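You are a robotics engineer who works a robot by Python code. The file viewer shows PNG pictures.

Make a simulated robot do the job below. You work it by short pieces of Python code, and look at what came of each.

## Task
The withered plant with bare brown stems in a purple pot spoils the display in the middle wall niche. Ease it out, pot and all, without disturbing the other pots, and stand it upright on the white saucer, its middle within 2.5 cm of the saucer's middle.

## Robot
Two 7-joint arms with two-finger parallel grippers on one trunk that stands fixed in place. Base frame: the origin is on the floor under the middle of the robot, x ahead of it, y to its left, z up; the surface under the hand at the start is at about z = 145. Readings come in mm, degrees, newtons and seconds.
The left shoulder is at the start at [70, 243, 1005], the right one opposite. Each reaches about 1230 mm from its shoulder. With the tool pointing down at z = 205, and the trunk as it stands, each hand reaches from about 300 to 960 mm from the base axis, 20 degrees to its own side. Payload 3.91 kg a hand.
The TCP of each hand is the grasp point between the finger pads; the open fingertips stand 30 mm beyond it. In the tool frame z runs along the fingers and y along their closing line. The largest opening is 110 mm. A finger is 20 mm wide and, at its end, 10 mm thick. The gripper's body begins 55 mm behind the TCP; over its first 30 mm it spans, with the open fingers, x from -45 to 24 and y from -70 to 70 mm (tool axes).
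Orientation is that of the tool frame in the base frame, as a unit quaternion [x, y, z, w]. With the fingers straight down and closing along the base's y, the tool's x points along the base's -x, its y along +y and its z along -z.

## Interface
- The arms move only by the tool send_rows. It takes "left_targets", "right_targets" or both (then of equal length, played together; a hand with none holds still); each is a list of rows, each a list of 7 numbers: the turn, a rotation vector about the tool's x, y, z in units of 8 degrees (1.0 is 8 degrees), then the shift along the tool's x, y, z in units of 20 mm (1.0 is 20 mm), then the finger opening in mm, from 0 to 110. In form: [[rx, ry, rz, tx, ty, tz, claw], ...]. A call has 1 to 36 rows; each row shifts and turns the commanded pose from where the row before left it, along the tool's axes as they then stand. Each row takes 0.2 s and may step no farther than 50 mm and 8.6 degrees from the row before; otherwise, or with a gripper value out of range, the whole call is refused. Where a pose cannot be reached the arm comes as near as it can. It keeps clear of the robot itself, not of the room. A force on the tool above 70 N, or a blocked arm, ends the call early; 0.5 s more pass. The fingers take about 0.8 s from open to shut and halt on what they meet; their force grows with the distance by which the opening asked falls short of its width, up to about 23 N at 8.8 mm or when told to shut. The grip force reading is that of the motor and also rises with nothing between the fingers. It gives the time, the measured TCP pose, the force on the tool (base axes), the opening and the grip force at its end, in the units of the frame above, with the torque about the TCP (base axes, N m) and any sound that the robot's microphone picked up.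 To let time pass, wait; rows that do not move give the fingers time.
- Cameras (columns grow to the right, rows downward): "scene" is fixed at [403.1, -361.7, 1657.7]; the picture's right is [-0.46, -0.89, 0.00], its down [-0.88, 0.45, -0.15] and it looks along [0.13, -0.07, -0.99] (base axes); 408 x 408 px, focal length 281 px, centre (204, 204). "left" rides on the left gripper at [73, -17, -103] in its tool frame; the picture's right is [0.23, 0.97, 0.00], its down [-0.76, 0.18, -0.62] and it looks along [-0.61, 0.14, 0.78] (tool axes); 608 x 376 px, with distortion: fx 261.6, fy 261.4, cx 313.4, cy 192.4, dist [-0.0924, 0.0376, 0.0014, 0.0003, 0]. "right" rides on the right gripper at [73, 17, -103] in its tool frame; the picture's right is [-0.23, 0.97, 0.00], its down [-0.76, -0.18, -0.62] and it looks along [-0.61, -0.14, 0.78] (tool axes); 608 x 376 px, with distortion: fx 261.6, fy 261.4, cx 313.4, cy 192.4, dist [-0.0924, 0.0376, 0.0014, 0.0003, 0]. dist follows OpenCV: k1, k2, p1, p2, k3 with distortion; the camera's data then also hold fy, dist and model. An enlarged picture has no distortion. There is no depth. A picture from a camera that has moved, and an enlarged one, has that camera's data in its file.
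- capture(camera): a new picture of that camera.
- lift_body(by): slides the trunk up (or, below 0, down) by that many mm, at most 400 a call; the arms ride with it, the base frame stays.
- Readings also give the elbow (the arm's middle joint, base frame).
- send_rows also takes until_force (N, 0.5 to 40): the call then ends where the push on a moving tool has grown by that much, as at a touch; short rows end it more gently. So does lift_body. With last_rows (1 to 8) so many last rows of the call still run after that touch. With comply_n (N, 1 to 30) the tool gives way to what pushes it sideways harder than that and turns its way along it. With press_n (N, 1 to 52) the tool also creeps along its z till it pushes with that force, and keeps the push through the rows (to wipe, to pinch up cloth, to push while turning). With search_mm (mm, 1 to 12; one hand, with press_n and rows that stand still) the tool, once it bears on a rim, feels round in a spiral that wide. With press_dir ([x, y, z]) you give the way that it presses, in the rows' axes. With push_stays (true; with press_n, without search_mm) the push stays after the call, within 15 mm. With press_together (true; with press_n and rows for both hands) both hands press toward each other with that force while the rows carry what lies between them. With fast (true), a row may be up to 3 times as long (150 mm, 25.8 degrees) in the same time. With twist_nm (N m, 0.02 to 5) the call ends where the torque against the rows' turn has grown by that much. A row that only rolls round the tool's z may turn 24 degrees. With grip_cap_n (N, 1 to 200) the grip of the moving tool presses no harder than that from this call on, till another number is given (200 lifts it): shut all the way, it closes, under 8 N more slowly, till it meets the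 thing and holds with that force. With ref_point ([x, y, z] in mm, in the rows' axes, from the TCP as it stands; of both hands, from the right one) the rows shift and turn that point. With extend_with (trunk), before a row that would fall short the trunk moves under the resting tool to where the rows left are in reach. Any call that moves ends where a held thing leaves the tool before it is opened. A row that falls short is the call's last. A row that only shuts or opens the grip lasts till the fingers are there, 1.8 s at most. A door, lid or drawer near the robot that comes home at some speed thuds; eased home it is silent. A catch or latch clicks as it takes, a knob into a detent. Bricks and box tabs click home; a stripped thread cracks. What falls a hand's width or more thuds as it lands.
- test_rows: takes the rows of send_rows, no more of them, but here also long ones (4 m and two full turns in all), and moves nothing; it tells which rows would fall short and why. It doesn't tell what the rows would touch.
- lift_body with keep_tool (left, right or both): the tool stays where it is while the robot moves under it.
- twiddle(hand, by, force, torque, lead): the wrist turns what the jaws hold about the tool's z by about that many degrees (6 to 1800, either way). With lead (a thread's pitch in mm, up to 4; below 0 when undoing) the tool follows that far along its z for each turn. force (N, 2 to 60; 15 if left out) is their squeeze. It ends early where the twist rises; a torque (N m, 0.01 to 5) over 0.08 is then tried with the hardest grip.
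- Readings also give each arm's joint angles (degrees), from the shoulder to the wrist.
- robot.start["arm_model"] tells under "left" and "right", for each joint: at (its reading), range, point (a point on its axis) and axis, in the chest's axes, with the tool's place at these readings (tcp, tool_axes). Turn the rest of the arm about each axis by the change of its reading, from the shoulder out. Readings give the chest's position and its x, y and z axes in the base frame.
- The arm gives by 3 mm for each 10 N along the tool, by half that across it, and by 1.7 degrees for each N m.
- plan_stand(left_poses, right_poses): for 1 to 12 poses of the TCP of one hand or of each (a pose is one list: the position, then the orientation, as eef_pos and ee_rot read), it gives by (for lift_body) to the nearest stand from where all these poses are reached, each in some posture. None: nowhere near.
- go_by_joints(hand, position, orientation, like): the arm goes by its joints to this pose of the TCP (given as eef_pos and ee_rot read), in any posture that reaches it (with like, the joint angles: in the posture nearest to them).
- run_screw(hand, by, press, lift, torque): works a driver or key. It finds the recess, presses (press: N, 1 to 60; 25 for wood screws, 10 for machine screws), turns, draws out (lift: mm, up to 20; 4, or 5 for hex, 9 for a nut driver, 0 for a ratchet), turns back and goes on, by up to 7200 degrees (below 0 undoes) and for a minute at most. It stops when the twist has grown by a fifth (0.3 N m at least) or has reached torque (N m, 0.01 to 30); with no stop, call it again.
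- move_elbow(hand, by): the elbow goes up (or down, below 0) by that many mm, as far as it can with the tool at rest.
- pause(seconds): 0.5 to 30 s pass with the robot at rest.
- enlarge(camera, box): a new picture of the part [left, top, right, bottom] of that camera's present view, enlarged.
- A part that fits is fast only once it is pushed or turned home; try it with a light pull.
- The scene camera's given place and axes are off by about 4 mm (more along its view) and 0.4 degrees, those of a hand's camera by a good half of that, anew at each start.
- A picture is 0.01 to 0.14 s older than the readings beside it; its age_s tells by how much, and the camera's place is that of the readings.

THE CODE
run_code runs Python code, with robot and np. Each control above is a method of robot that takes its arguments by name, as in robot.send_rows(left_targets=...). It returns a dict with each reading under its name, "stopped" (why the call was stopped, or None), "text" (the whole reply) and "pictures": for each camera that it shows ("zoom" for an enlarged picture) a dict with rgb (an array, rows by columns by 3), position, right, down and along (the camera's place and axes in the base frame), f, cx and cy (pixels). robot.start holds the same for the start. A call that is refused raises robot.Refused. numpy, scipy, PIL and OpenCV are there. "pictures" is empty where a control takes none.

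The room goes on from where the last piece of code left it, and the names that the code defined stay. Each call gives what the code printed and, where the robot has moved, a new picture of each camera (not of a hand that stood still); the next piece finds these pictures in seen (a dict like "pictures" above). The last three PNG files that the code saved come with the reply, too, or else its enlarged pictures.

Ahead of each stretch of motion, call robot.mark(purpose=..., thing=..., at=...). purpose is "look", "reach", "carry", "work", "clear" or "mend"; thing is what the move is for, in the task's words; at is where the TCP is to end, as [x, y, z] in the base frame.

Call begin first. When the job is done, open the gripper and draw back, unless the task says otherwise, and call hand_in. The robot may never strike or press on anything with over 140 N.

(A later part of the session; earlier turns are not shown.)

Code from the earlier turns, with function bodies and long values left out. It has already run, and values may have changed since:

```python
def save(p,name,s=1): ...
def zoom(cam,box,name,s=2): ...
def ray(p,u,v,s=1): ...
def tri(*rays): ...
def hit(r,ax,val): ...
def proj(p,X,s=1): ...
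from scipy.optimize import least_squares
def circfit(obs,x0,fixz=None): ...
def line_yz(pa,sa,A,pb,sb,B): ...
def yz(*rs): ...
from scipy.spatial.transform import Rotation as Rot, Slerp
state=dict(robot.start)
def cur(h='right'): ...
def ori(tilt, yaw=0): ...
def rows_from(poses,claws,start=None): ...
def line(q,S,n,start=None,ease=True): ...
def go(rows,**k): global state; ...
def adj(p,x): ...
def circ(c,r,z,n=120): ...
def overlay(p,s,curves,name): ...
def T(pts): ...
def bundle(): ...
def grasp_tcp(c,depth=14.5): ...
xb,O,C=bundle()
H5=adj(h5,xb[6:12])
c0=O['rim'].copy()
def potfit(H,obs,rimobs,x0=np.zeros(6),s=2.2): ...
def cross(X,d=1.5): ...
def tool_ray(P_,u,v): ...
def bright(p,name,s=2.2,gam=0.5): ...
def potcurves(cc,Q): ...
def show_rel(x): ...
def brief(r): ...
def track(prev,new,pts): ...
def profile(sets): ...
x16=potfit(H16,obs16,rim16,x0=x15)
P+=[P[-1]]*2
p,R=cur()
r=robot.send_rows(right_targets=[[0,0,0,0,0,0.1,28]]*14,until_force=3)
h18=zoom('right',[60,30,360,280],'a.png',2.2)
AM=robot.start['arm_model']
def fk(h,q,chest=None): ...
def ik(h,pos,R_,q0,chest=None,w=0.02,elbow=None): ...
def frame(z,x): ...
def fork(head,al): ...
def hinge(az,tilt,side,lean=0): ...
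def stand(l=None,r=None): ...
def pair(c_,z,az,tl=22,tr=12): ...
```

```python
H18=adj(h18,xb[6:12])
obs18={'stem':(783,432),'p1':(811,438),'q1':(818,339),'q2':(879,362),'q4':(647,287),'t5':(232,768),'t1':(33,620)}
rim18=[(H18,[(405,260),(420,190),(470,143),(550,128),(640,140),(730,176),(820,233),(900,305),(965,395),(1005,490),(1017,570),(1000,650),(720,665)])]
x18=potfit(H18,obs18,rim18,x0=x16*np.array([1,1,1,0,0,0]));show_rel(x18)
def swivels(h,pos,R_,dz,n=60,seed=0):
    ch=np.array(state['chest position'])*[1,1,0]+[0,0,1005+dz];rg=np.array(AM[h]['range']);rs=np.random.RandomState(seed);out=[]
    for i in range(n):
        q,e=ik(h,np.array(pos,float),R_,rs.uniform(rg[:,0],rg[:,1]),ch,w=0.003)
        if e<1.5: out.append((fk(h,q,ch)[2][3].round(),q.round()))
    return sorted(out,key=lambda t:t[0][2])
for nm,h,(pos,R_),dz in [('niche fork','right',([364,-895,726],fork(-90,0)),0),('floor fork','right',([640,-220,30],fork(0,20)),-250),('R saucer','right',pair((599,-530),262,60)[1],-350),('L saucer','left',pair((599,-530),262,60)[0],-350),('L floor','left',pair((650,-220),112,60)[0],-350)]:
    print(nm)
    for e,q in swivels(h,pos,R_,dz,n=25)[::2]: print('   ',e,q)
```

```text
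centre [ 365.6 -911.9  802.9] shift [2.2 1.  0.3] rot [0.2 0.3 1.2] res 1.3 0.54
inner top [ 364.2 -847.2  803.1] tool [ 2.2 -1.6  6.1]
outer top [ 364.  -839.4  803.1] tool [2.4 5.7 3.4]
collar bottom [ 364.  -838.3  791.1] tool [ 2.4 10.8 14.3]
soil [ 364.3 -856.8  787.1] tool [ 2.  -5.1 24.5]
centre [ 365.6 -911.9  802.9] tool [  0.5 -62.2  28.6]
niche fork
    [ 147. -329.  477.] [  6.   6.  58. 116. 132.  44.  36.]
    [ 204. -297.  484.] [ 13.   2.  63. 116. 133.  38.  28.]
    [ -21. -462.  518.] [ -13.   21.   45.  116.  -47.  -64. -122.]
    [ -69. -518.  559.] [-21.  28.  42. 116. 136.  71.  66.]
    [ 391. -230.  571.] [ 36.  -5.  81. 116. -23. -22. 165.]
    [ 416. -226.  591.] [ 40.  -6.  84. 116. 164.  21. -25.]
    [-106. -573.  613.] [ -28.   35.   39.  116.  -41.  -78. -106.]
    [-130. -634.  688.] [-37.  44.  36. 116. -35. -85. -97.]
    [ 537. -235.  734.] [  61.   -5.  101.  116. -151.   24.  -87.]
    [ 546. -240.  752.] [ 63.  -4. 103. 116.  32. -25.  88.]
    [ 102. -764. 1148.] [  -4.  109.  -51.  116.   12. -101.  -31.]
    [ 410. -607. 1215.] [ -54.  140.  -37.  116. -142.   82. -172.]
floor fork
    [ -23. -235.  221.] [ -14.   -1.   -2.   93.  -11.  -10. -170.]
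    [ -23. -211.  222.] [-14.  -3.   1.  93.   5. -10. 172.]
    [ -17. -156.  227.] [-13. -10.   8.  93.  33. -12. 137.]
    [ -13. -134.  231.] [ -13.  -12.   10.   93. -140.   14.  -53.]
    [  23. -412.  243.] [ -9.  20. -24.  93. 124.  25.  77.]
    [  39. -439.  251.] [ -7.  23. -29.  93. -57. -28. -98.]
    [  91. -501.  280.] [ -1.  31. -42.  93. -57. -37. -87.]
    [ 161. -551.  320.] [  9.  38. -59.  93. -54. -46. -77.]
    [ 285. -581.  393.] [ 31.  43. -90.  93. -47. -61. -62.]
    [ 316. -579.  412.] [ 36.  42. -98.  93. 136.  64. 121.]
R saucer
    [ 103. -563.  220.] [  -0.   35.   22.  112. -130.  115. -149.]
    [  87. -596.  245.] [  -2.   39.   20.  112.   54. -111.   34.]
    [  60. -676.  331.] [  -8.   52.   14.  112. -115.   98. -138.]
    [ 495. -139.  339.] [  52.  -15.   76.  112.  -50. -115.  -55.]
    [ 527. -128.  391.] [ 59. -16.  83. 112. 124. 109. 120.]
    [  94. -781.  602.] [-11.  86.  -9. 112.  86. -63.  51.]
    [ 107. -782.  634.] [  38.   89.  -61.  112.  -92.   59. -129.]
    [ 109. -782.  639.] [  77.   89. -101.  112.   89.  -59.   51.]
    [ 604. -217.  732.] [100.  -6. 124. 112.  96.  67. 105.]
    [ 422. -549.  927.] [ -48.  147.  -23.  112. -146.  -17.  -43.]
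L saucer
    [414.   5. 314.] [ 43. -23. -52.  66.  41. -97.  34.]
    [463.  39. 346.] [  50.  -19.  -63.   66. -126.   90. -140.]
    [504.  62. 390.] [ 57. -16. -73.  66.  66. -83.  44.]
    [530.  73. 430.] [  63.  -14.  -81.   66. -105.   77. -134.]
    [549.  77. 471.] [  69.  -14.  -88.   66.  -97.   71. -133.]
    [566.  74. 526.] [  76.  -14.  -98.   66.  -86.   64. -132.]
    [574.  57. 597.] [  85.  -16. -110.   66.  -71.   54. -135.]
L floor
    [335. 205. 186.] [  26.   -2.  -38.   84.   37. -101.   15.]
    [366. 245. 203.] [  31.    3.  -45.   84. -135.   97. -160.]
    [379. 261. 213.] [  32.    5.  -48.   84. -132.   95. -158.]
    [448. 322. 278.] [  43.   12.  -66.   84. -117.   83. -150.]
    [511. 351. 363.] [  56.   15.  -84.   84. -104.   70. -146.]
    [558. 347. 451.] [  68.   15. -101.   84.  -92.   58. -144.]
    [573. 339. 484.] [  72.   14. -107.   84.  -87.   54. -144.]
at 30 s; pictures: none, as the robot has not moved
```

```python
def sim(h,poses,q0,chest=None,off=None,wts=None):
    q=np.array(q0,float);out=[];rg=np.array(AM[h]['range']);W=np.ones(7) if wts is None else np.array(wts,float)
    for j,(pos,R_) in enumerate(poses):
        ch=None if chest is None else (chest[j] if np.ndim(chest)==2 else chest)
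        for it in range(40):
            a,b,pts,axs=fk(h,q,ch)
            e=np.r_[(pos-a)/1000,(R_*b.inv()).as_rotvec()]
            if np.linalg.norm(e)<1e-4:break
            e*=min(1,0.03/np.linalg.norm(e))
            J=np.vstack([np.cross(axs,(a-pts)/1000).T,axs.T]);Wk=W.copy()
            for _ in range(3):
                dq=np.degrees(Wk*(J.T@np.linalg.solve((J*Wk)@J.T+1e-5*np.eye(6),e)))
                bad=((q+dq<rg[:,0])|(q+dq>rg[:,1]))&(Wk>0)
                if not bad.any():break
                Wk[bad]=0
            q=np.clip(q+dq,rg[:,0],rg[:,1])
        a,b,pts,axs=fk(h,q,ch);out.append((q.copy(),pts,np.linalg.norm(pos-a)))
    return out
st=(np.array(robot.start['right_eef_pos']),Rot.from_quat(robot.start['right_ee_rot']))
o=sim('right',line([385,-725,915],ori(25),10,start=st),robot.start['right_joint angles']);print(o[-1][0].round(),o[-1][1][3].round())
from scipy.interpolate import PchipInterpolator,CubicSpline
def path(keys,n,start):
    # keys: (time fraction, pos, rot); smooth through them
    ts=[0]+[k[0] for k in keys];ps=np.array([start[0]]+[np.array(k[1],float) for k in keys]);Rs=Rot.concatenate([start[1]]+[k[2] for k in keys])
    f=PchipInterpolator(ts,ps);sl=Slerp(ts,Rs)
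    return [(f(t),sl(min(t,1))) for t in np.linspace(0,1,n+1)[1:]]
p,R=cur();F0=fork(-90,0)
print(np.degrees((R.inv()*F0).magnitude()))
Pf=path([(0.14,p+R.apply([0,0,-30]),R),(0.26,[366,-795,840],Slerp([0,1],Rot.concatenate([R,F0]))(0.1)),(0.65,[366,-765,770],Slerp([0,1],Rot.concatenate([R,F0]))(0.66)),(0.9,[366,-785,724],F0),(1,[366,-805,722],F0)],22,(p,R))
for (q,pts,e),(pos,S) in zip(sim('right',Pf,state['right_joint angles']),Pf): print(pos.round(),q.round(),pts[3].round(),pts[5].round(),round(e,1),(pos+S.apply([73,17,-103])).round())
rows=rows_from(Pf,[28,28,28]+list(np.linspace(32,110,14))+[110]*5)
print(np.abs(np.array(rows)[:,:3]).max(),np.linalg.norm(np.array(rows)[:,:3],axis=1).max());print(robot.test_rows(right_targets=rows)['text'])
```

```text
[ 37. 125. -48. 129.  84. -76.  19.] [ -86. -703. 1248.]
109.20404163406094
[ 366. -842.  821.] [ 35. 123. -61. 116.  84. -62.   8.] [ -71. -714. 1233.] [ 367. -777.  999.] 0.0 [ 294. -791.  912.]
[ 366. -839.  831.] [ 35. 123. -60. 117.  85. -62.   8.] [ -74. -712. 1237.] [ 367. -773. 1009.] 0.0 [ 294. -787.  922.]
[ 366. -834.  836.] [ 35. 124. -60. 117.  85. -63.   8.] [ -76. -710. 1240.] [ 367. -768. 1015.] 0.0 [ 294. -782.  927.]
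[ 366. -822.  838.] [ 34. 124. -58. 119.  83. -65.   8.] [ -70. -709. 1245.] [ 373. -750. 1014.] 0.0 [ 296. -769.  931.]
[ 366. -804.  840.] [ 32. 124. -56. 121.  81. -68.   9.] [ -62. -709. 1250.] [ 379. -726. 1012.] 0.0 [ 299. -750.  934.]
[ 366. -793.  840.] [ 30. 124. -54. 123.  78. -71.   9.] [ -51. -710. 1253.] [ 386. -707. 1008.] 0.0 [ 302. -739.  936.]
[ 366. -787.  837.] [ 27. 123. -52. 124.  75. -75.   8.] [ -33. -713. 1256.] [ 395. -690.  998.] 0.0 [ 308. -731.  935.]
[ 366. -782.  831.] [ 23. 122. -50. 125.  71. -78.   7.] [ -15. -716. 1256.] [ 402. -673.  983.] 0.0 [ 313. -723.  931.]
[ 366. -777.  824.] [ 20. 121. -49. 126.  67. -82.   6.] [   4. -721. 1253.] [ 408. -657.  964.] 0.0 [ 318. -715.  924.]
[ 366. -773.  814.] [ 16. 120. -47. 127.  63. -86.   4.] [  24. -725. 1248.] [ 412. -642.  943.] 0.0 [ 323. -708.  914.]
[ 366. -770.  803.] [ 12. 118. -45. 128.  59. -89.   3.] [  44. -731. 1240.] [ 414. -628.  920.] 0.0 [ 327. -701.  903.]
[ 366. -767.  793.] [  8. 117. -43. 128.  55. -93.   1.] [  63. -736. 1230.] [ 415. -615.  896.] 0.0 [ 332. -694.  891.]
[ 366. -766.  782.] [  4. 116. -42. 129.  50. -97.  -1.] [  80. -741. 1219.] [ 414. -605.  871.] 0.0 [ 336. -689.  879.]
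[ 366. -765.  773.] [  -0.  114.  -40.  129.   46. -100.   -4.] [  97. -745. 1208.] [ 411. -596.  847.] 0.0 [ 339. -684.  867.]
[ 366. -765.  764.] [  -5.  113.  -39.  129.   42. -103.   -7.] [ 111. -748. 1197.] [ 406. -590.  825.] 0.0 [ 342. -680.  855.]
[ 366. -768.  753.] [  -9.  113.  -37.  128.   37. -106.  -10.] [ 125. -750. 1185.] [ 400. -587.  801.] 0.0 [ 345. -678.  842.]
[ 366. -771.  743.] [ -13.  112.  -36.  128.   32. -108.  -13.] [ 138. -753. 1174.] [ 393. -586.  777.] 0.0 [ 347. -678.  828.]
[ 366. -775.  733.] [ -18.  111.  -34.  127.   28. -110.  -16.] [ 151. -754. 1165.] [ 384. -587.  755.] 0.0 [ 348. -679.  814.]
[ 366. -781.  727.] [ -22.  111.  -33.  126.   23. -111.  -20.] [ 163. -753. 1160.] [ 375. -591.  736.] 0.0 [ 349. -680.  803.]
[ 366. -786.  724.] [ -25.  112.  -33.  126.   20. -112.  -22.] [ 174. -751. 1159.] [ 366. -596.  724.] 0.0 [ 349. -683.  797.]
[ 366. -795.  722.] [ -25.  112.  -33.  125.   20. -111.  -22.] [ 175. -750. 1161.] [ 366. -605.  722.] 0.0 [ 349. -692.  795.]
[ 366. -805.  722.] [ -25.  113.  -34.  124.   20. -110.  -22.] [ 175. -749. 1165.] [ 366. -615.  722.] 0.0 [ 349. -702.  795.]
0.6342047911163163 0.8909420646135531
every row is in reach
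at 30 s; pictures: scene
```

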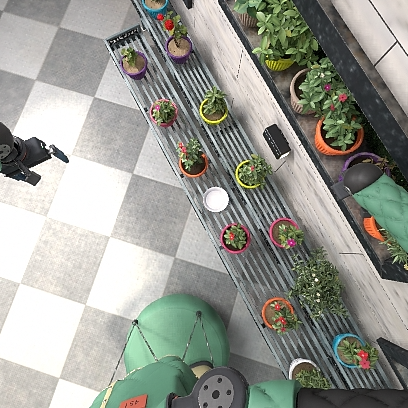

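```python
robot.mark(purpose='reach',thing='withered plant in the purple pot',at=[366,-805,722])
rows=rows_from(Pf,[28,28,28]+list(np.linspace(32,110,14))+[110]*5)+[[0,0,0,0,0,0,110]]
r=robot.send_rows(right_targets=rows);state.update(r);brief(r)
f1=zoom('right',[0,0,608,376],'a.png',2.2)
cc=c0[:3]+x18[:3];Q=Rot.from_rotvec(x18[3:],degrees=True)
overlay(adj(f1,xb[6:12]),2.2,potcurves(cc,Q),'b.png')
```

```text
{'stopped': None, 'clock': 35.1, 'right_eef_pos': [365.9, -804.7, 722.7], 'right_ee_rot': [0.5, -0.5, 0.499, 0.501], 'right_wrist_force': [-1.4, 0.0, 0.9], 'right_torque': [0.0, -0.01, 0.0], 'right_finger_gap': 109.9, 'right_gripper_force': 0.1, 'right_joint angles': [-24.7, 114.5, -35.5, 125.4, 21.0, -109.7, -19.6], 'right_elbow': [180.0, -744.5, 1177.4]}
at 35 s; pictures: scene, right, a.png, b.png
```

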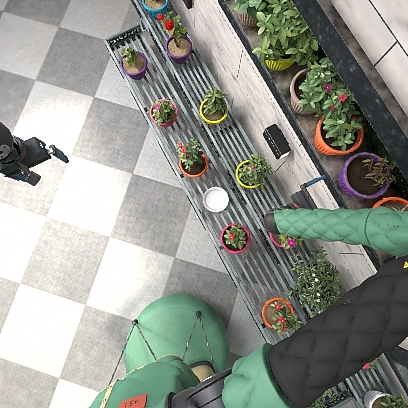

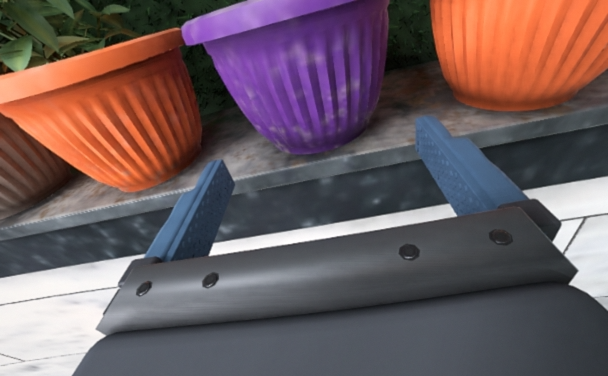

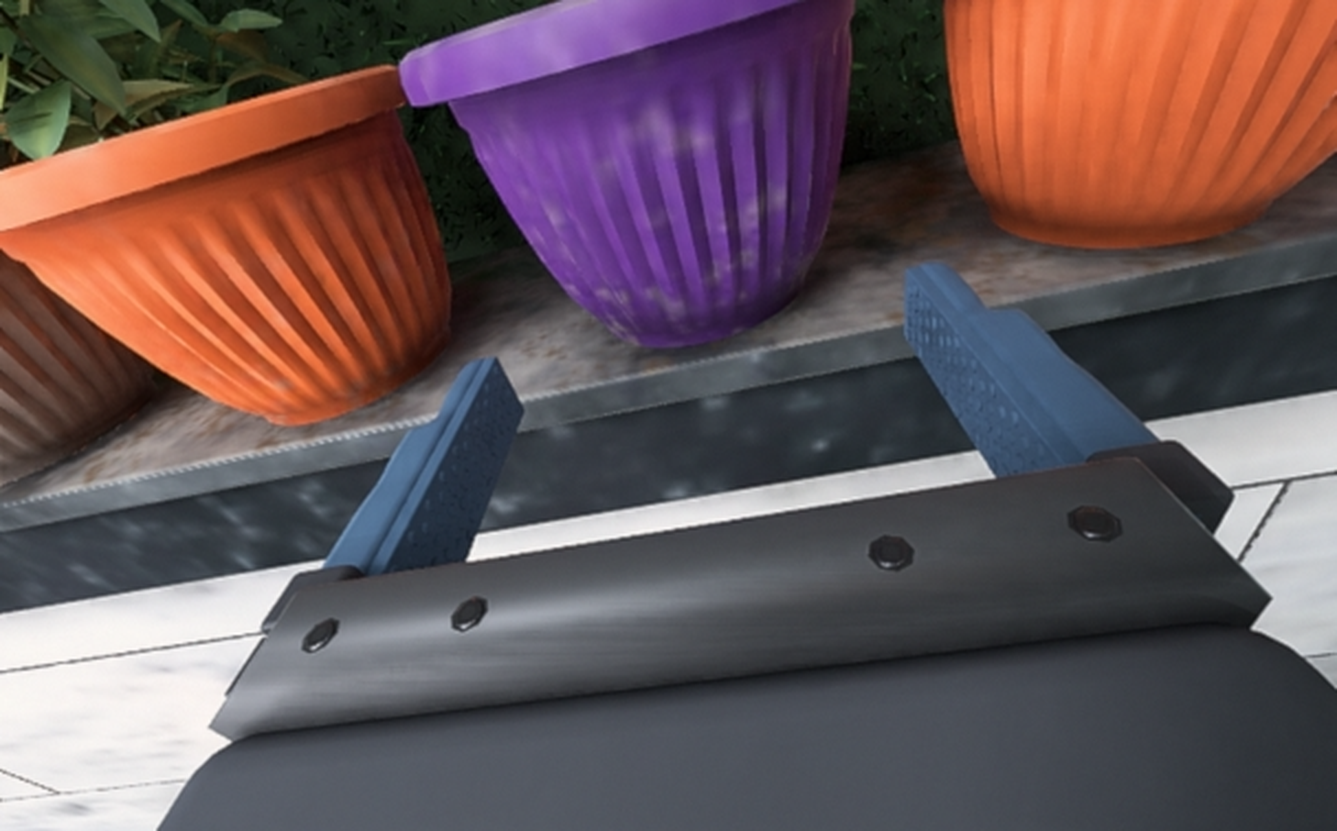

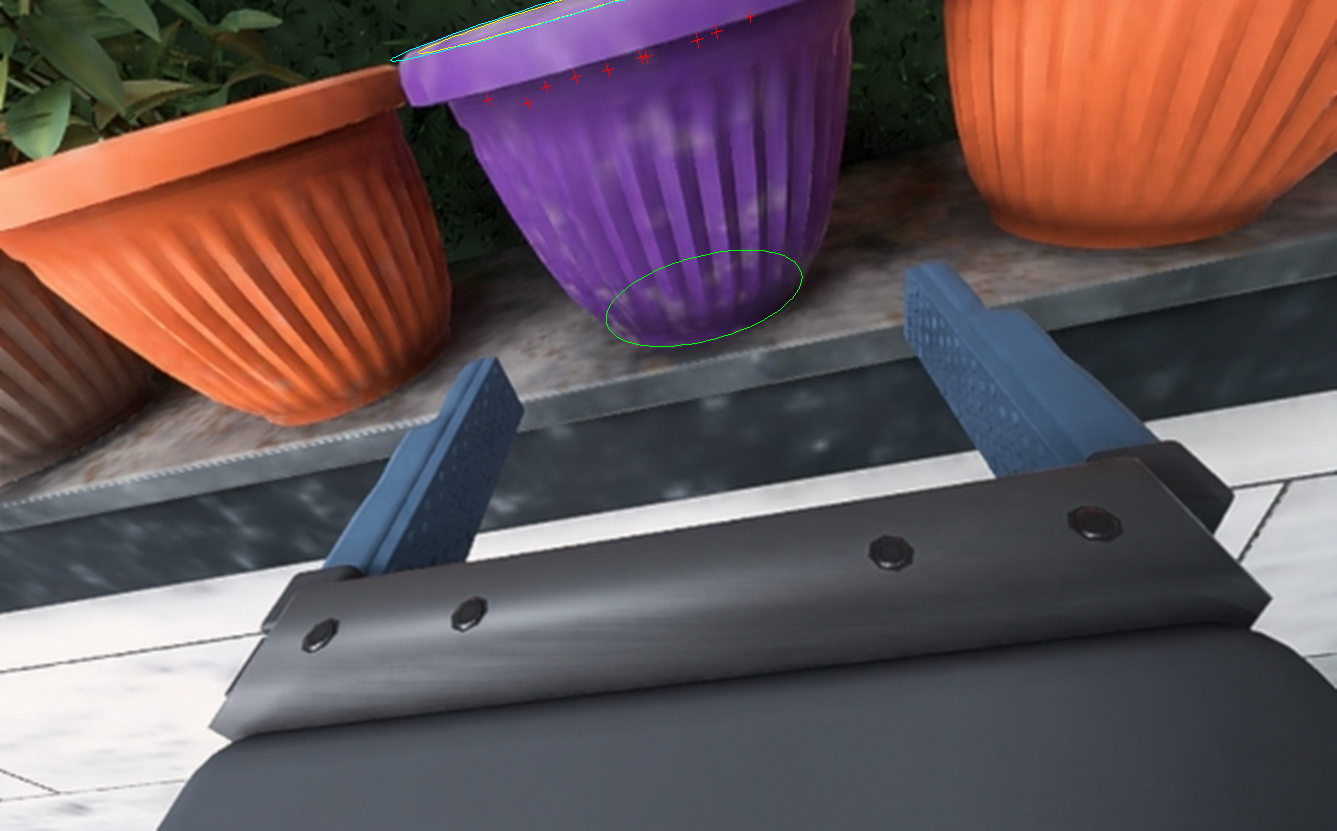

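```python
f2=zoom('right',[160,0,420,180],'a.png',2.2)
s19=zoom('scene',[260,130,408,278],'c.png',2.2)
F1=adj(f1,xb[6:12])
def sil(P_,pts,cc):
    out=[]
    for uv in pts:
        o,d=ray(P_,*uv,2.2);t=((cc[:2]-o[:2])@d[:2])/(d[:2]@d[:2]);X=o+d*t
        out.append((round(X[2],1),round(float(np.linalg.norm(X[:2]-cc[:2])),1)))
    return out
print(sil(F1,[(450,101),(470,135),(500,195),(530,245),(570,297),(600,322),(615,338)],cc))
print(sil(F1,[(851,30),(848,100),(838,180),(822,240),(805,280),(797,300)],cc))
print('frame front',yz(ray(F1,700,394,2.2),ray(C['h1'],1222,750,2.2),ray(H5,1105,200,2.2)),'frame back',yz(ray(F1,700,366,2.2),ray(C['h1'],1203,750,2.2),ray(H5,1072,200,2.2)))
```

```text
[(np.float64(789.9), 62.1), (np.float64(780.1), 60.7), (np.float64(761.4), 59.5), (np.float64(743.0), 56.7), (np.float64(719.7), 50.3), (np.float64(705.2), 42.9), (np.float64(696.0), 39.3)]
[(np.float64(779.2), 63.4), (np.float64(761.2), 61.7), (np.float64(737.4), 57.2), (np.float64(716.5), 50.2), (np.float64(700.9), 42.5), (np.float64(692.4), 38.5)]
frame front [-860.6  688.8] frame back [-865.6  696.2]
at 35 s; pictures: a.png, c.png
```

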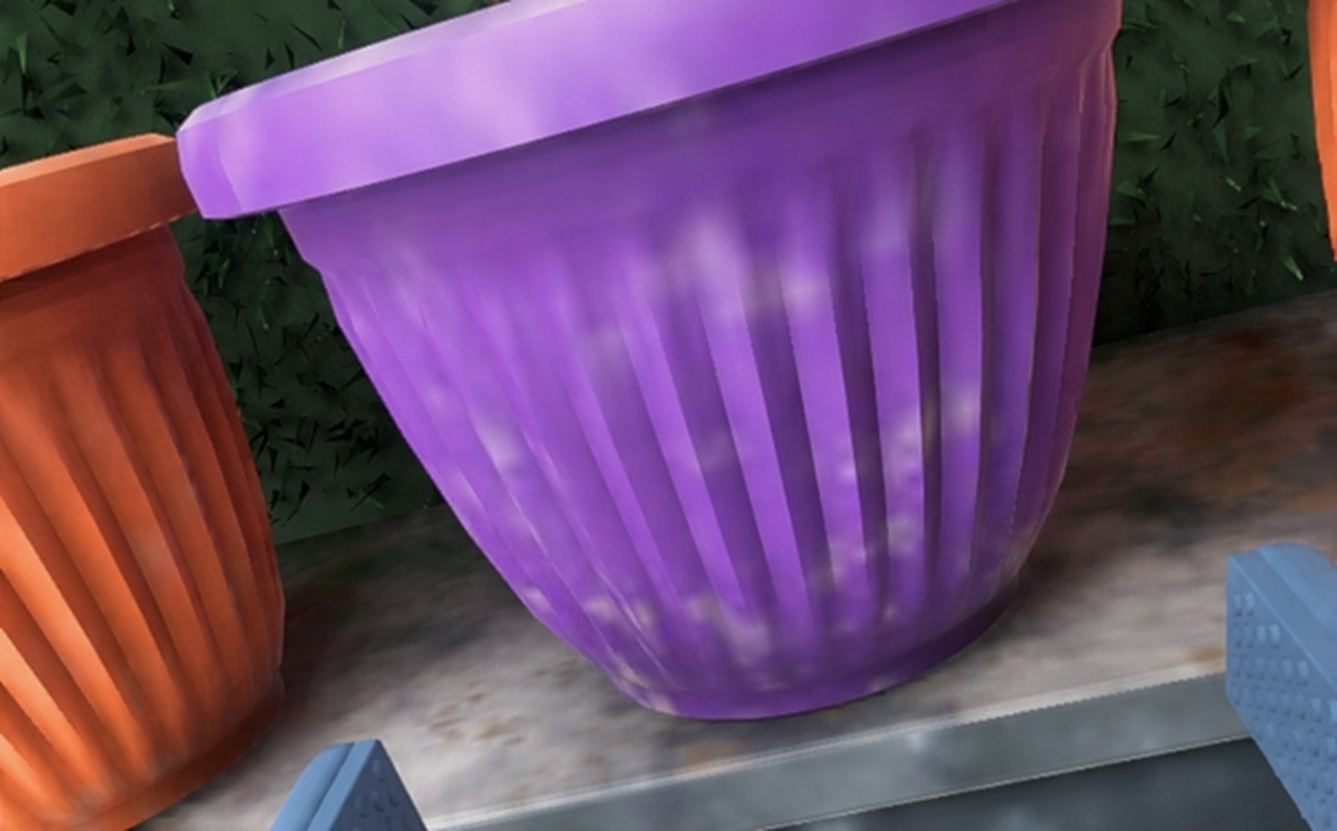

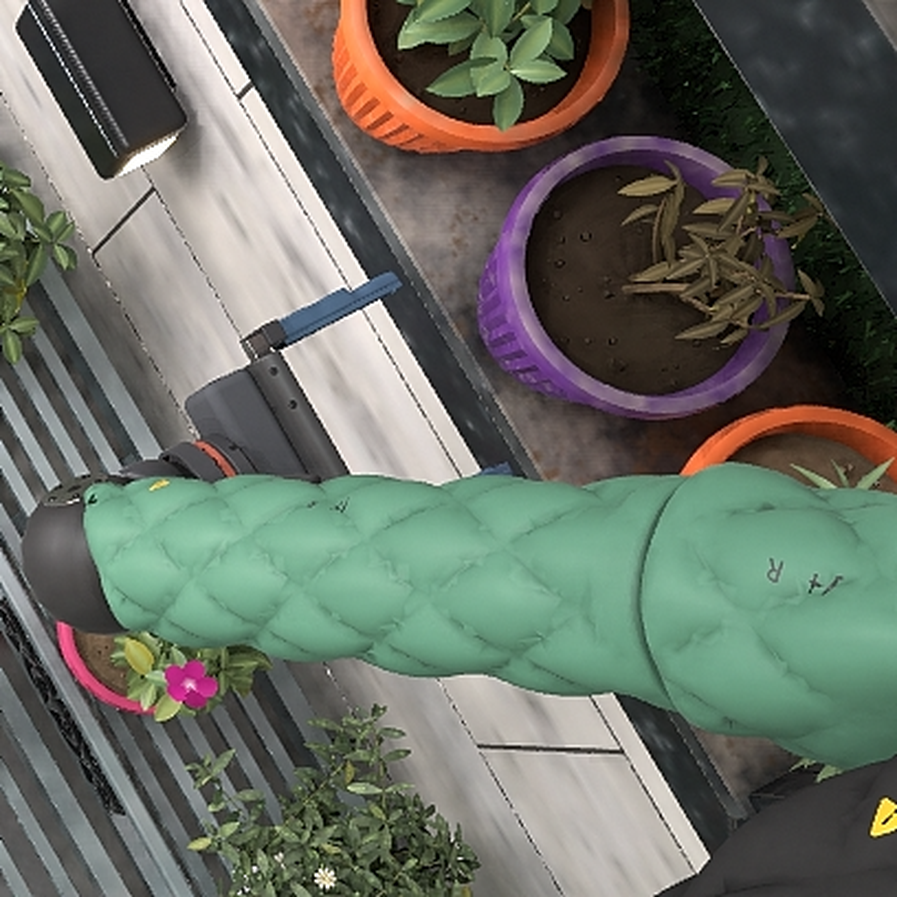

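```python
p,R=cur()
robot.mark(purpose='reach',thing='withered plant in the purple pot',at=[364.7,-896,719])
P=line([364.7,-856,719],F0,4,ease=False)
r=robot.send_rows(right_targets=rows_from(P,[110]*4));state.update(r);brief(r)
r=robot.send_rows(right_targets=[[0,0,0,0,0,0.25,110]]*8,until_force=3);state.update(r);brief(r)
f3=zoom('right',[0,0,608,376],'a.png',2.2)
overlay(adj(f3,xb[6:12]),2.2,potcurves(cc,Q),'a.png')
s20=zoom('scene',[260,130,408,278],'c.png',2.2)
```

```text
{'stopped': None, 'clock': 36.2, 'right_eef_pos': [361.3, -855.3, 720.0], 'right_ee_rot': [0.499, -0.5, 0.499, 0.502], 'right_wrist_force': [0.0, 0.5, 0.5], 'right_torque': [-0.02, 0.03, 0.02], 'right_finger_gap': 109.9, 'right_gripper_force': 0.1, 'right_joint angles': [-23.6, 115.5, -39.4, 120.7, 20.0, -103.4, -18.9], 'right_elbow': [181.6, -741.5, 1185.7]}
{'stopped': "stopped in row 5 (right hand): the force on the tool changed by as much as was asked; the commanded pose now lies on the row's line, as far along as the tool got", 'clock': 37.7, 'right_eef_pos': [361.7, -870.9, 719.1], 'right_ee_rot': [0.499, -0.501, 0.498, 0.502], 'right_wrist_force': [0.6, 0.6, 0.0], 'right_torque': [0.02, 0.04, -0.01], 'right_finger_gap': 109.9, 'right_gripper_force': 0.0, 'right_joint angles': [-23.2, 115.8, -40.5, 119.3, 19.9, -101.5, -19.0], 'right_elbow': [179.4, -739.0, 1190.5]}
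at 38 s; pictures: scene, right, a.png, c.png
```

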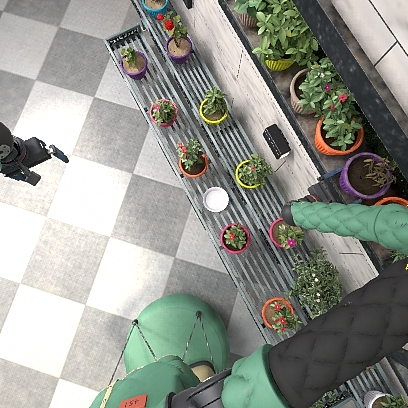

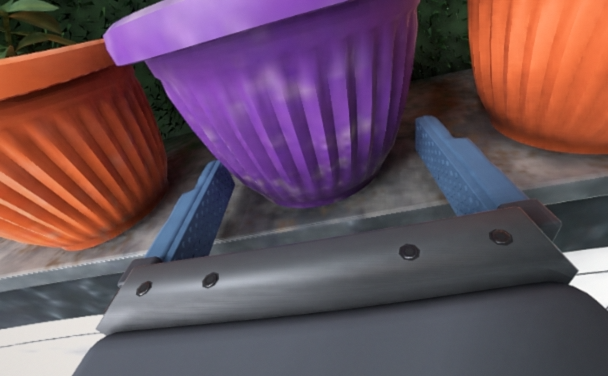

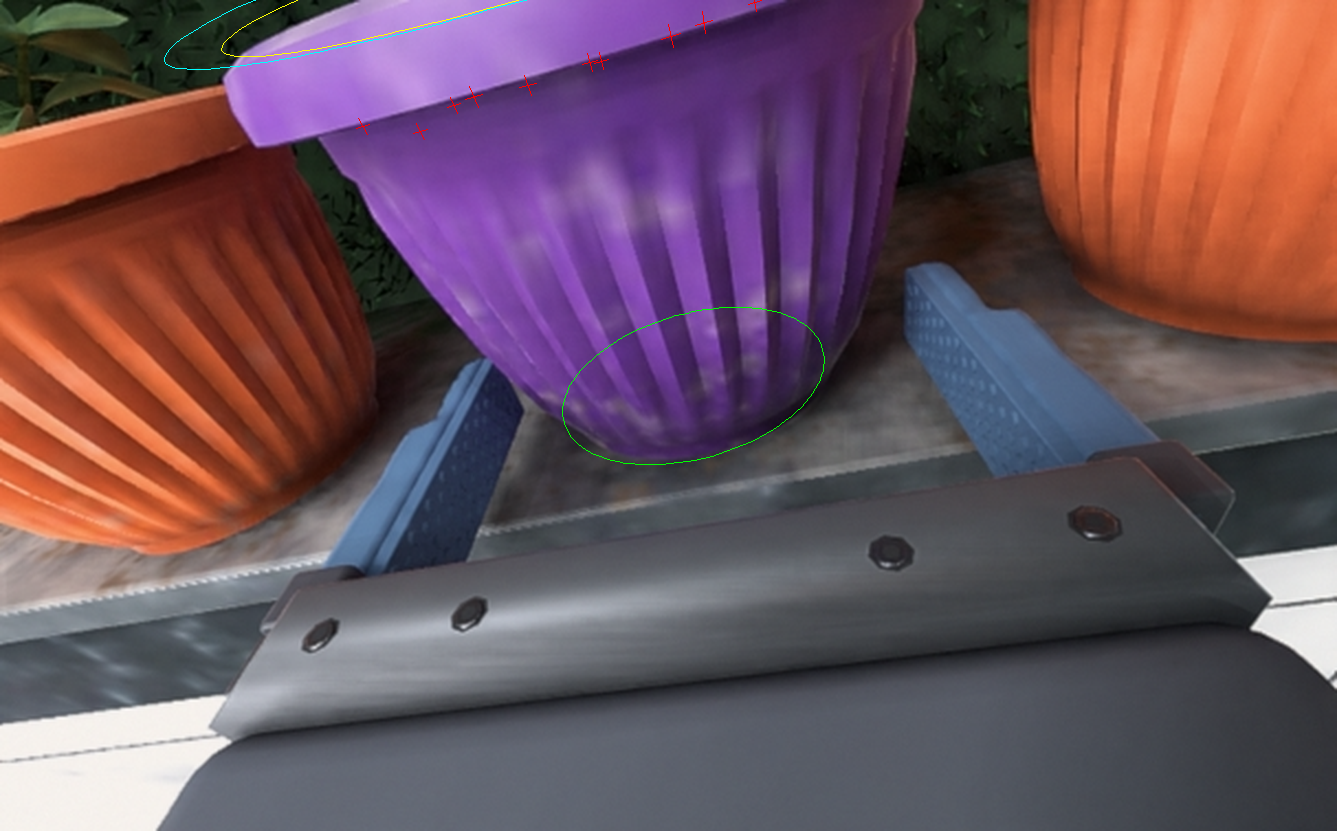

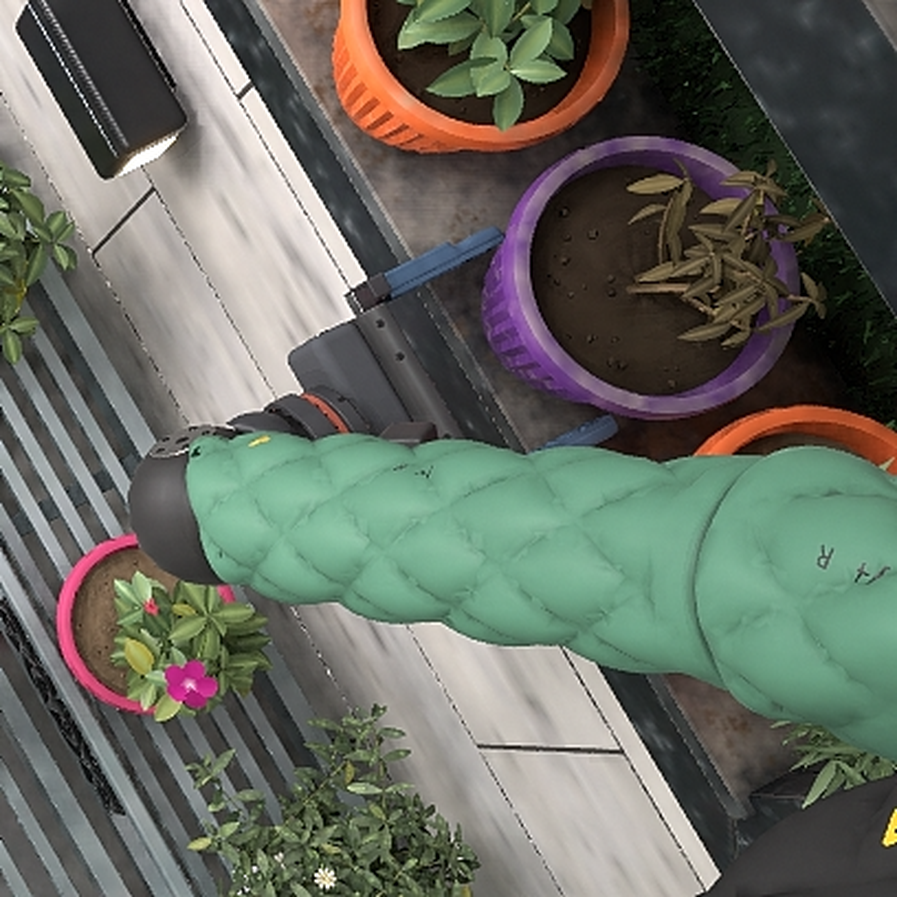

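```python
F3=adj(f3,xb[6:12]);p,R=cur()
prof=lambda h:np.interp(h,[-104,-100,-92,-82,-72,-65,-59,-41,-22,-13],[39.5,40.5,46,51,54,56,57.5,60.5,62,62.8])
def silfit(P_,silpts,basepts,collar,x0):
    hs=np.linspace(-100,-13,88)
    def res(x):
        r_=[]
        for uv in silpts:
            o,d=ray(P_,*uv,2.2);t=(x[2]+hs-o[2])/d[2];X=o+t[:,None]*d
            r_.append(np.min(np.hypot(X[:,0]-x[0],X[:,1]-x[1])-prof(hs)))
        for uv in collar:
            o,d=ray(P_,*uv,2.2);t=np.linspace(20,200,1800);X=o+t[:,None]*d
            r_.append(np.min(np.hypot(np.hypot(X[:,0]-x[0],X[:,1]-x[1])-73,X[:,2]-(x[2]-12))))
        return r_+[(x[2]-x0[2])/5,(x[1]-x0[1])/5]
    f=least_squares(res,x0,diff_step=1e-3);print(f.x.round(1),np.round(f.fun,1));return f.x
xs1=silfit(F1,[(470,135),(500,195),(530,245),(570,297),(600,322),(848,100),(838,180),(822,240),(805,280),(680,347),(760,325)],[],[(418,106),(600,64),(780,10)],[365,-912,802])
xs=silfit(F3,[(360,195),(410,270),(470,343),(520,392),(570,428),(912,80),(897,180),(878,270),(858,325),(830,380),(660,461),(760,437)],[],[(262,147),(500,89),(700,22)],[365,-914,802])
print('tool frame',R.inv().apply(xs-p).round(1))
print('finger tips',hit(tool_ray(F3,497,357),0,10),hit(tool_ray(F3,906,270),0,10))
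```

```text
[ 364.4 -910.9  802.7] [-0.2 -0.3  0.   0.  -0.8 -0.1 -0.2 -1.1 -0.4  0.7  0.8  0.8  0.1  0.1
  0.1  0.2]
[ 362.3 -914.5  801.5] [-0.1  0.  -0.2 -0.3 -0.7 -0.  -0.5 -0.2 -0.8  0.5  1.1  0.3  0.3  0.1
  0.6 -0.1 -0.1]
tool frame [82.4 -0.7 43.6]
finger tips [ 10.  -51.4  26.4] [10.  57.  25.6]
at 38 s; pictures: none, as the robot has not moved
```

```python
robot.mark(purpose='reach',thing='withered plant in the purple pot',at=[round(float(v),1) for v in p+R.apply([-2.5,-3,27])])
r=robot.send_rows(right_targets=[[0,0,0,-0.075,-0.1,0.0,110],[0,0,0,-0.05,-0.05,0.1,110]]+[[0,0,0,0,0,0.25,110]]*5,until_force=4);state.update(r);brief(r)
f4=zoom('right',[0,0,608,376],'a.png',2.2)
s21=zoom('scene',[260,130,408,278],'c.png',2.2)
```

```text
{'stopped': None, 'clock': 39.5, 'right_eef_pos': [365.5, -895.4, 717.1], 'right_ee_rot': [0.5, -0.5, 0.499, 0.501], 'right_wrist_force': [-0.7, 0.2, 0.8], 'right_torque': [-0.02, 0.0, 0.02], 'right_finger_gap': 109.9, 'right_gripper_force': 0.0, 'right_joint angles': [-23.0, 115.6, -41.1, 116.4, 19.4, -98.7, -19.5], 'right_elbow': [178.1, -741.2, 1189.6]}
at 40 s; pictures: scene, right, a.png, c.png
```

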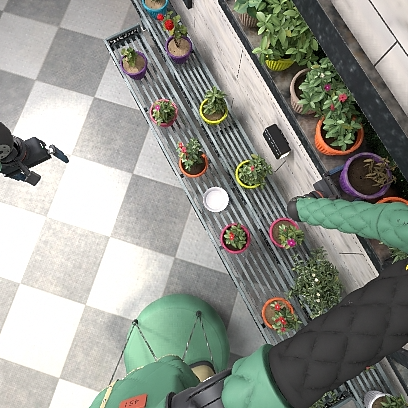

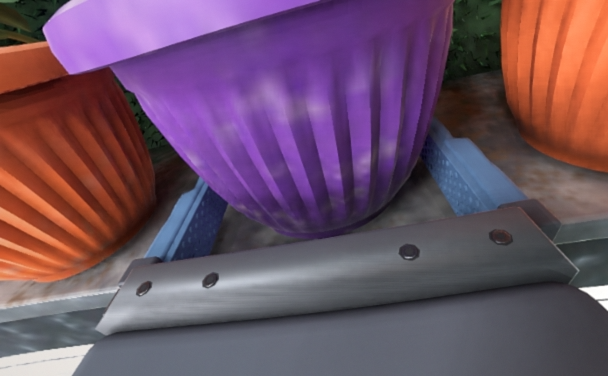

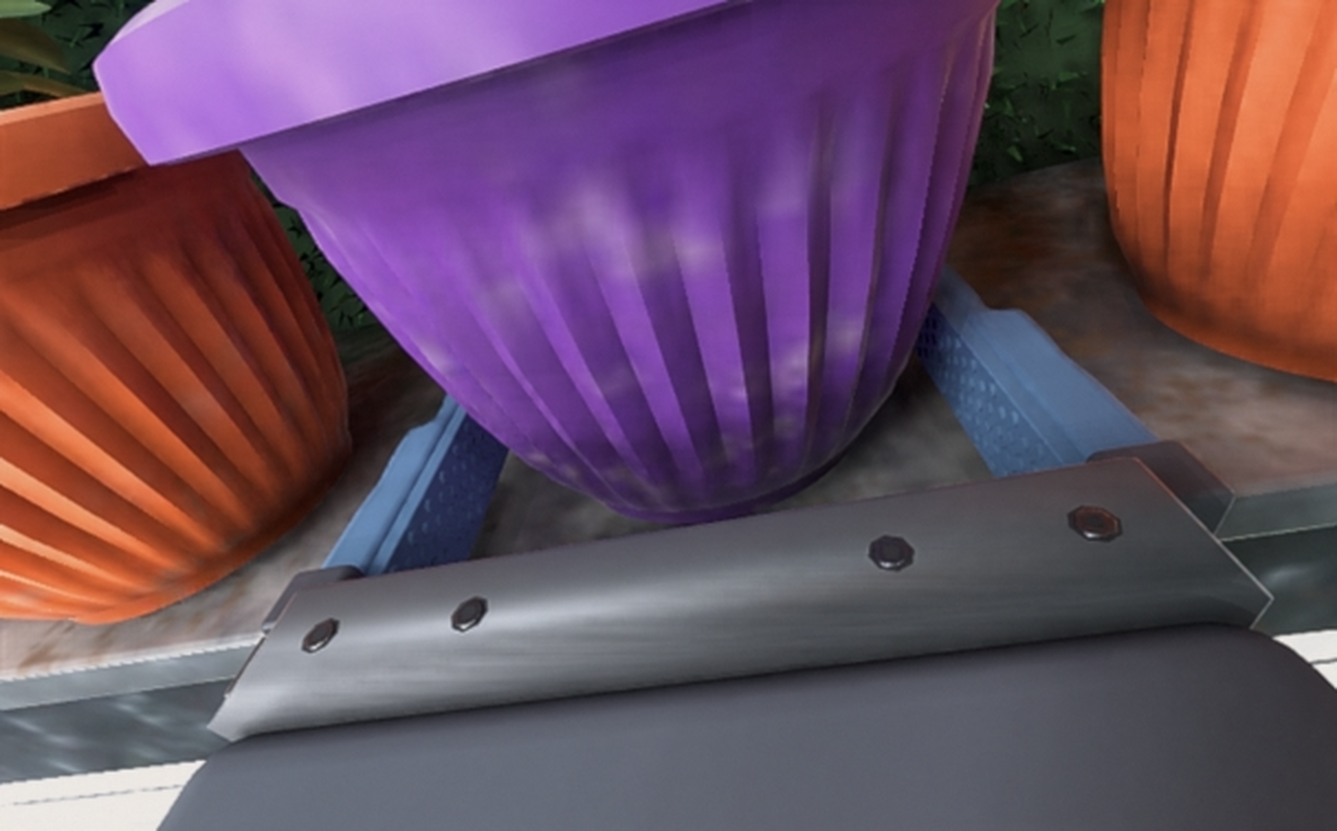

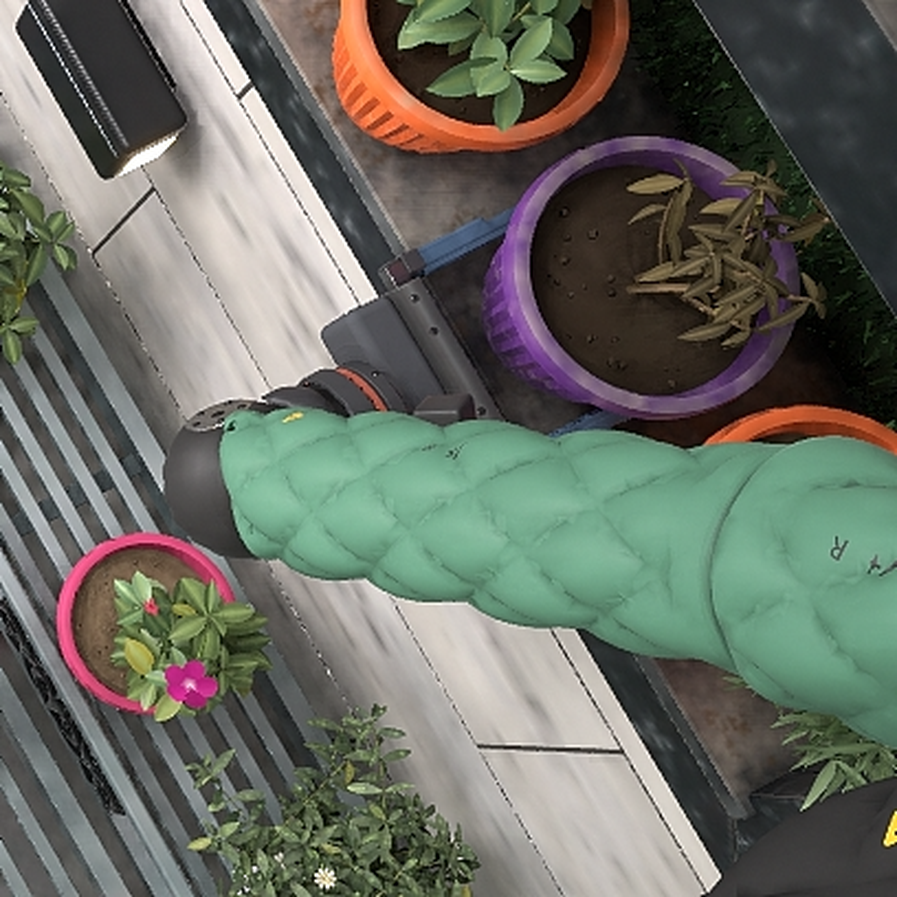

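```python
F4=adj(f4,xb[6:12]);p,R=cur()
xs=silfit(F4,[(310,232),(365,310),(440,388),(505,447),(570,487),(988,80),(972,180),(945,270),(915,352),(870,425),(670,522),(790,497)],[],[(160,164),(400,100),(650,22)],[363,-914,802])
print('tool frame',R.inv().apply(xs-p).round(1))
d=R.inv().apply(xs-p)[2]-15
robot.mark(purpose='reach',thing='withered plant in the purple pot',at=[round(float(v),1) for v in p+R.apply([8,0,d])])
r=robot.send_rows(right_targets=[[0,0,0,0.025,0,float(d)/40,110]]*2+[[0,0,0,0.075,0,0,110]]*14,until_force=3);state.update(r);brief(r)
f5=zoom('right',[0,0,608,376],'a.png',2.2)
```

```text
[ 362.7 -914.6  803.9] [-0.   0.6 -0.1 -0.1 -1.  -0.2  0.3 -0.2  0.  -0.5  0.4  0.5  0.1  0.
  0.2  0.4 -0.1]
tool frame [86.8  2.9 19.2]
{'stopped': "stopped in row 7 (right hand): the force on the tool changed by as much as was asked; the commanded pose now lies on the row's line, as far along as the tool got", 'clock': 41.3, 'right_eef_pos': [365.5, -901.6, 722.7], 'right_ee_rot': [0.499, -0.501, 0.499, 0.501], 'right_wrist_force': [-0.2, 0.3, -1.1], 'right_torque': [-0.01, -0.02, -0.05], 'right_finger_gap': 109.9, 'right_gripper_force': 0.1, 'right_joint angles': [-22.5, 116.2, -41.7, 116.2, 19.6, -97.9, -19.6], 'right_elbow': [176.9, -743.5, 1196.6]}
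at 41 s; pictures: scene, right, a.png
```

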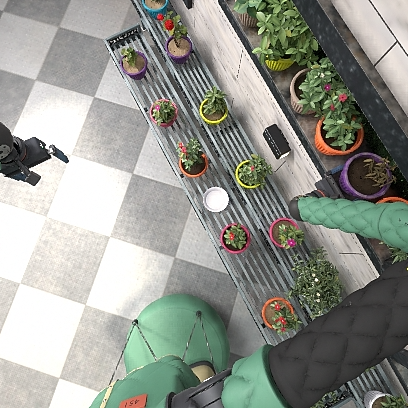

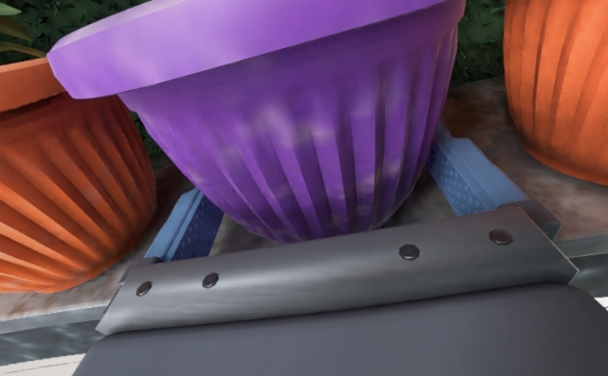

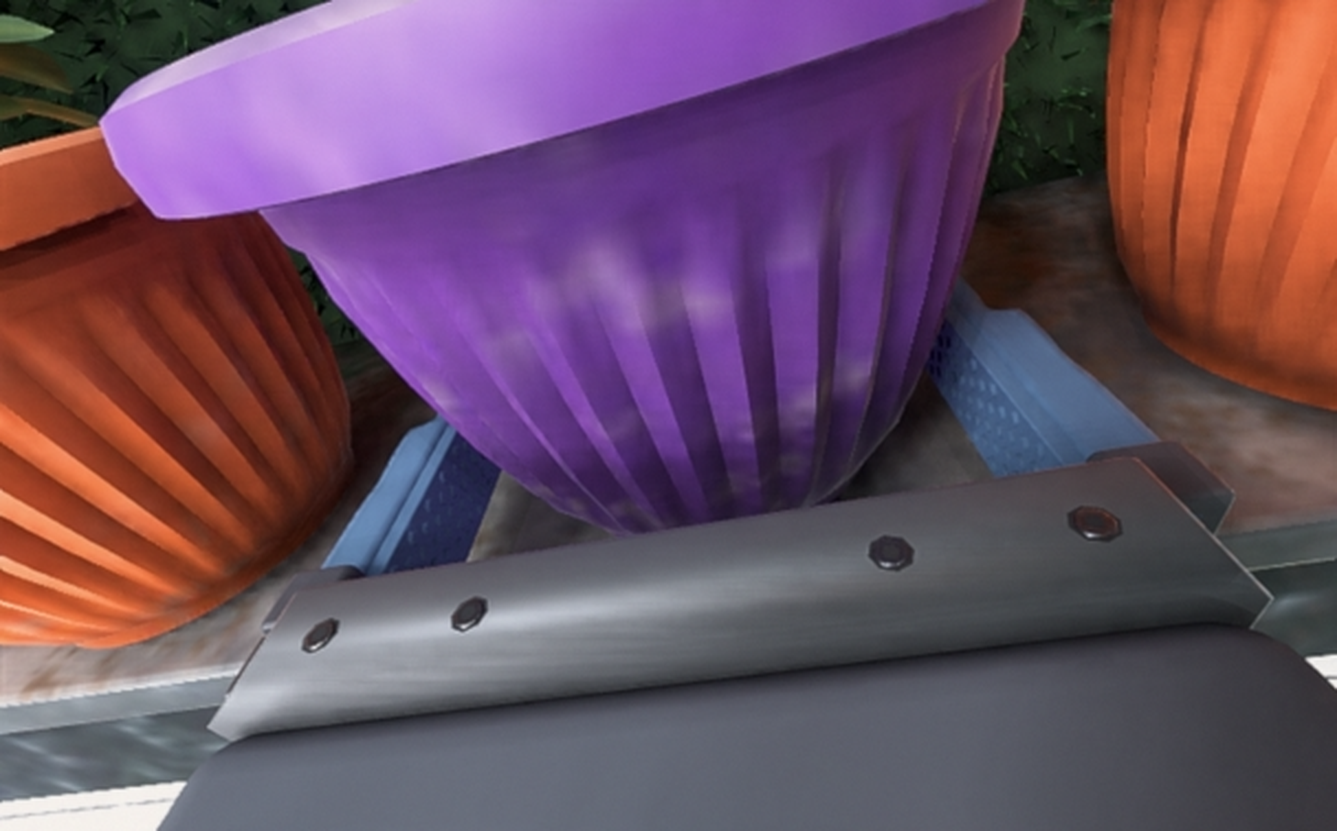

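```python
p,R=cur()
robot.mark(purpose='carry',thing='withered plant in the purple pot',at=[round(float(v),1) for v in p+[0,0,14]])
r=robot.send_rows(right_targets=[[0,0,0,0,0,0,0]]);state.update(r);brief(r)
r=robot.send_rows(right_targets=[[0,0,0,v/20,0,0,0] for v in (1.5,3,4,3.5,2,0,0,0)]);state.update(r);brief(r)
f6=zoom('right',[0,0,608,376],'a.png',2.2)
s22=zoom('scene',[260,130,408,278],'c.png',2.2)
```

```text
{'stopped': None, 'clock': 42.3, 'right_eef_pos': [365.6, -901.3, 722.7], 'right_ee_rot': [0.501, -0.5, 0.499, 0.5], 'right_wrist_force': [-0.5, 0.3, 0.3], 'right_mean force': [-0.74, 0.39, 0.5], 'right_torque': [-0.02, -0.04, 0.08], 'right_finger_gap': 109.5, 'right_gripper_force': 22.6, 'right_joint angles': [-22.5, 116.3, -41.9, 116.3, 19.3, -97.8, -19.5], 'right_elbow': [181.1, -735.7, 1196.2]}
{'stopped': None, 'clock': 44.0, 'right_eef_pos': [366.1, -900.2, 736.1], 'right_ee_rot': [-0.5, 0.501, -0.498, -0.5], 'right_wrist_force': [-0.1, 0.2, -9.1], 'right_mean force': [0.06, 0.09, -9.09], 'right_torque': [0.15, -0.01, 0.0], 'right_finger_gap': 109.5, 'right_gripper_force': 22.8, 'right_joint angles': [-21.1, 117.9, -42.9, 117.2, 20.2, -97.1, -19.4], 'right_elbow': [179.5, -731.7, 1213.3]}
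at 44 s; pictures: scene, right, a.png, c.png
```

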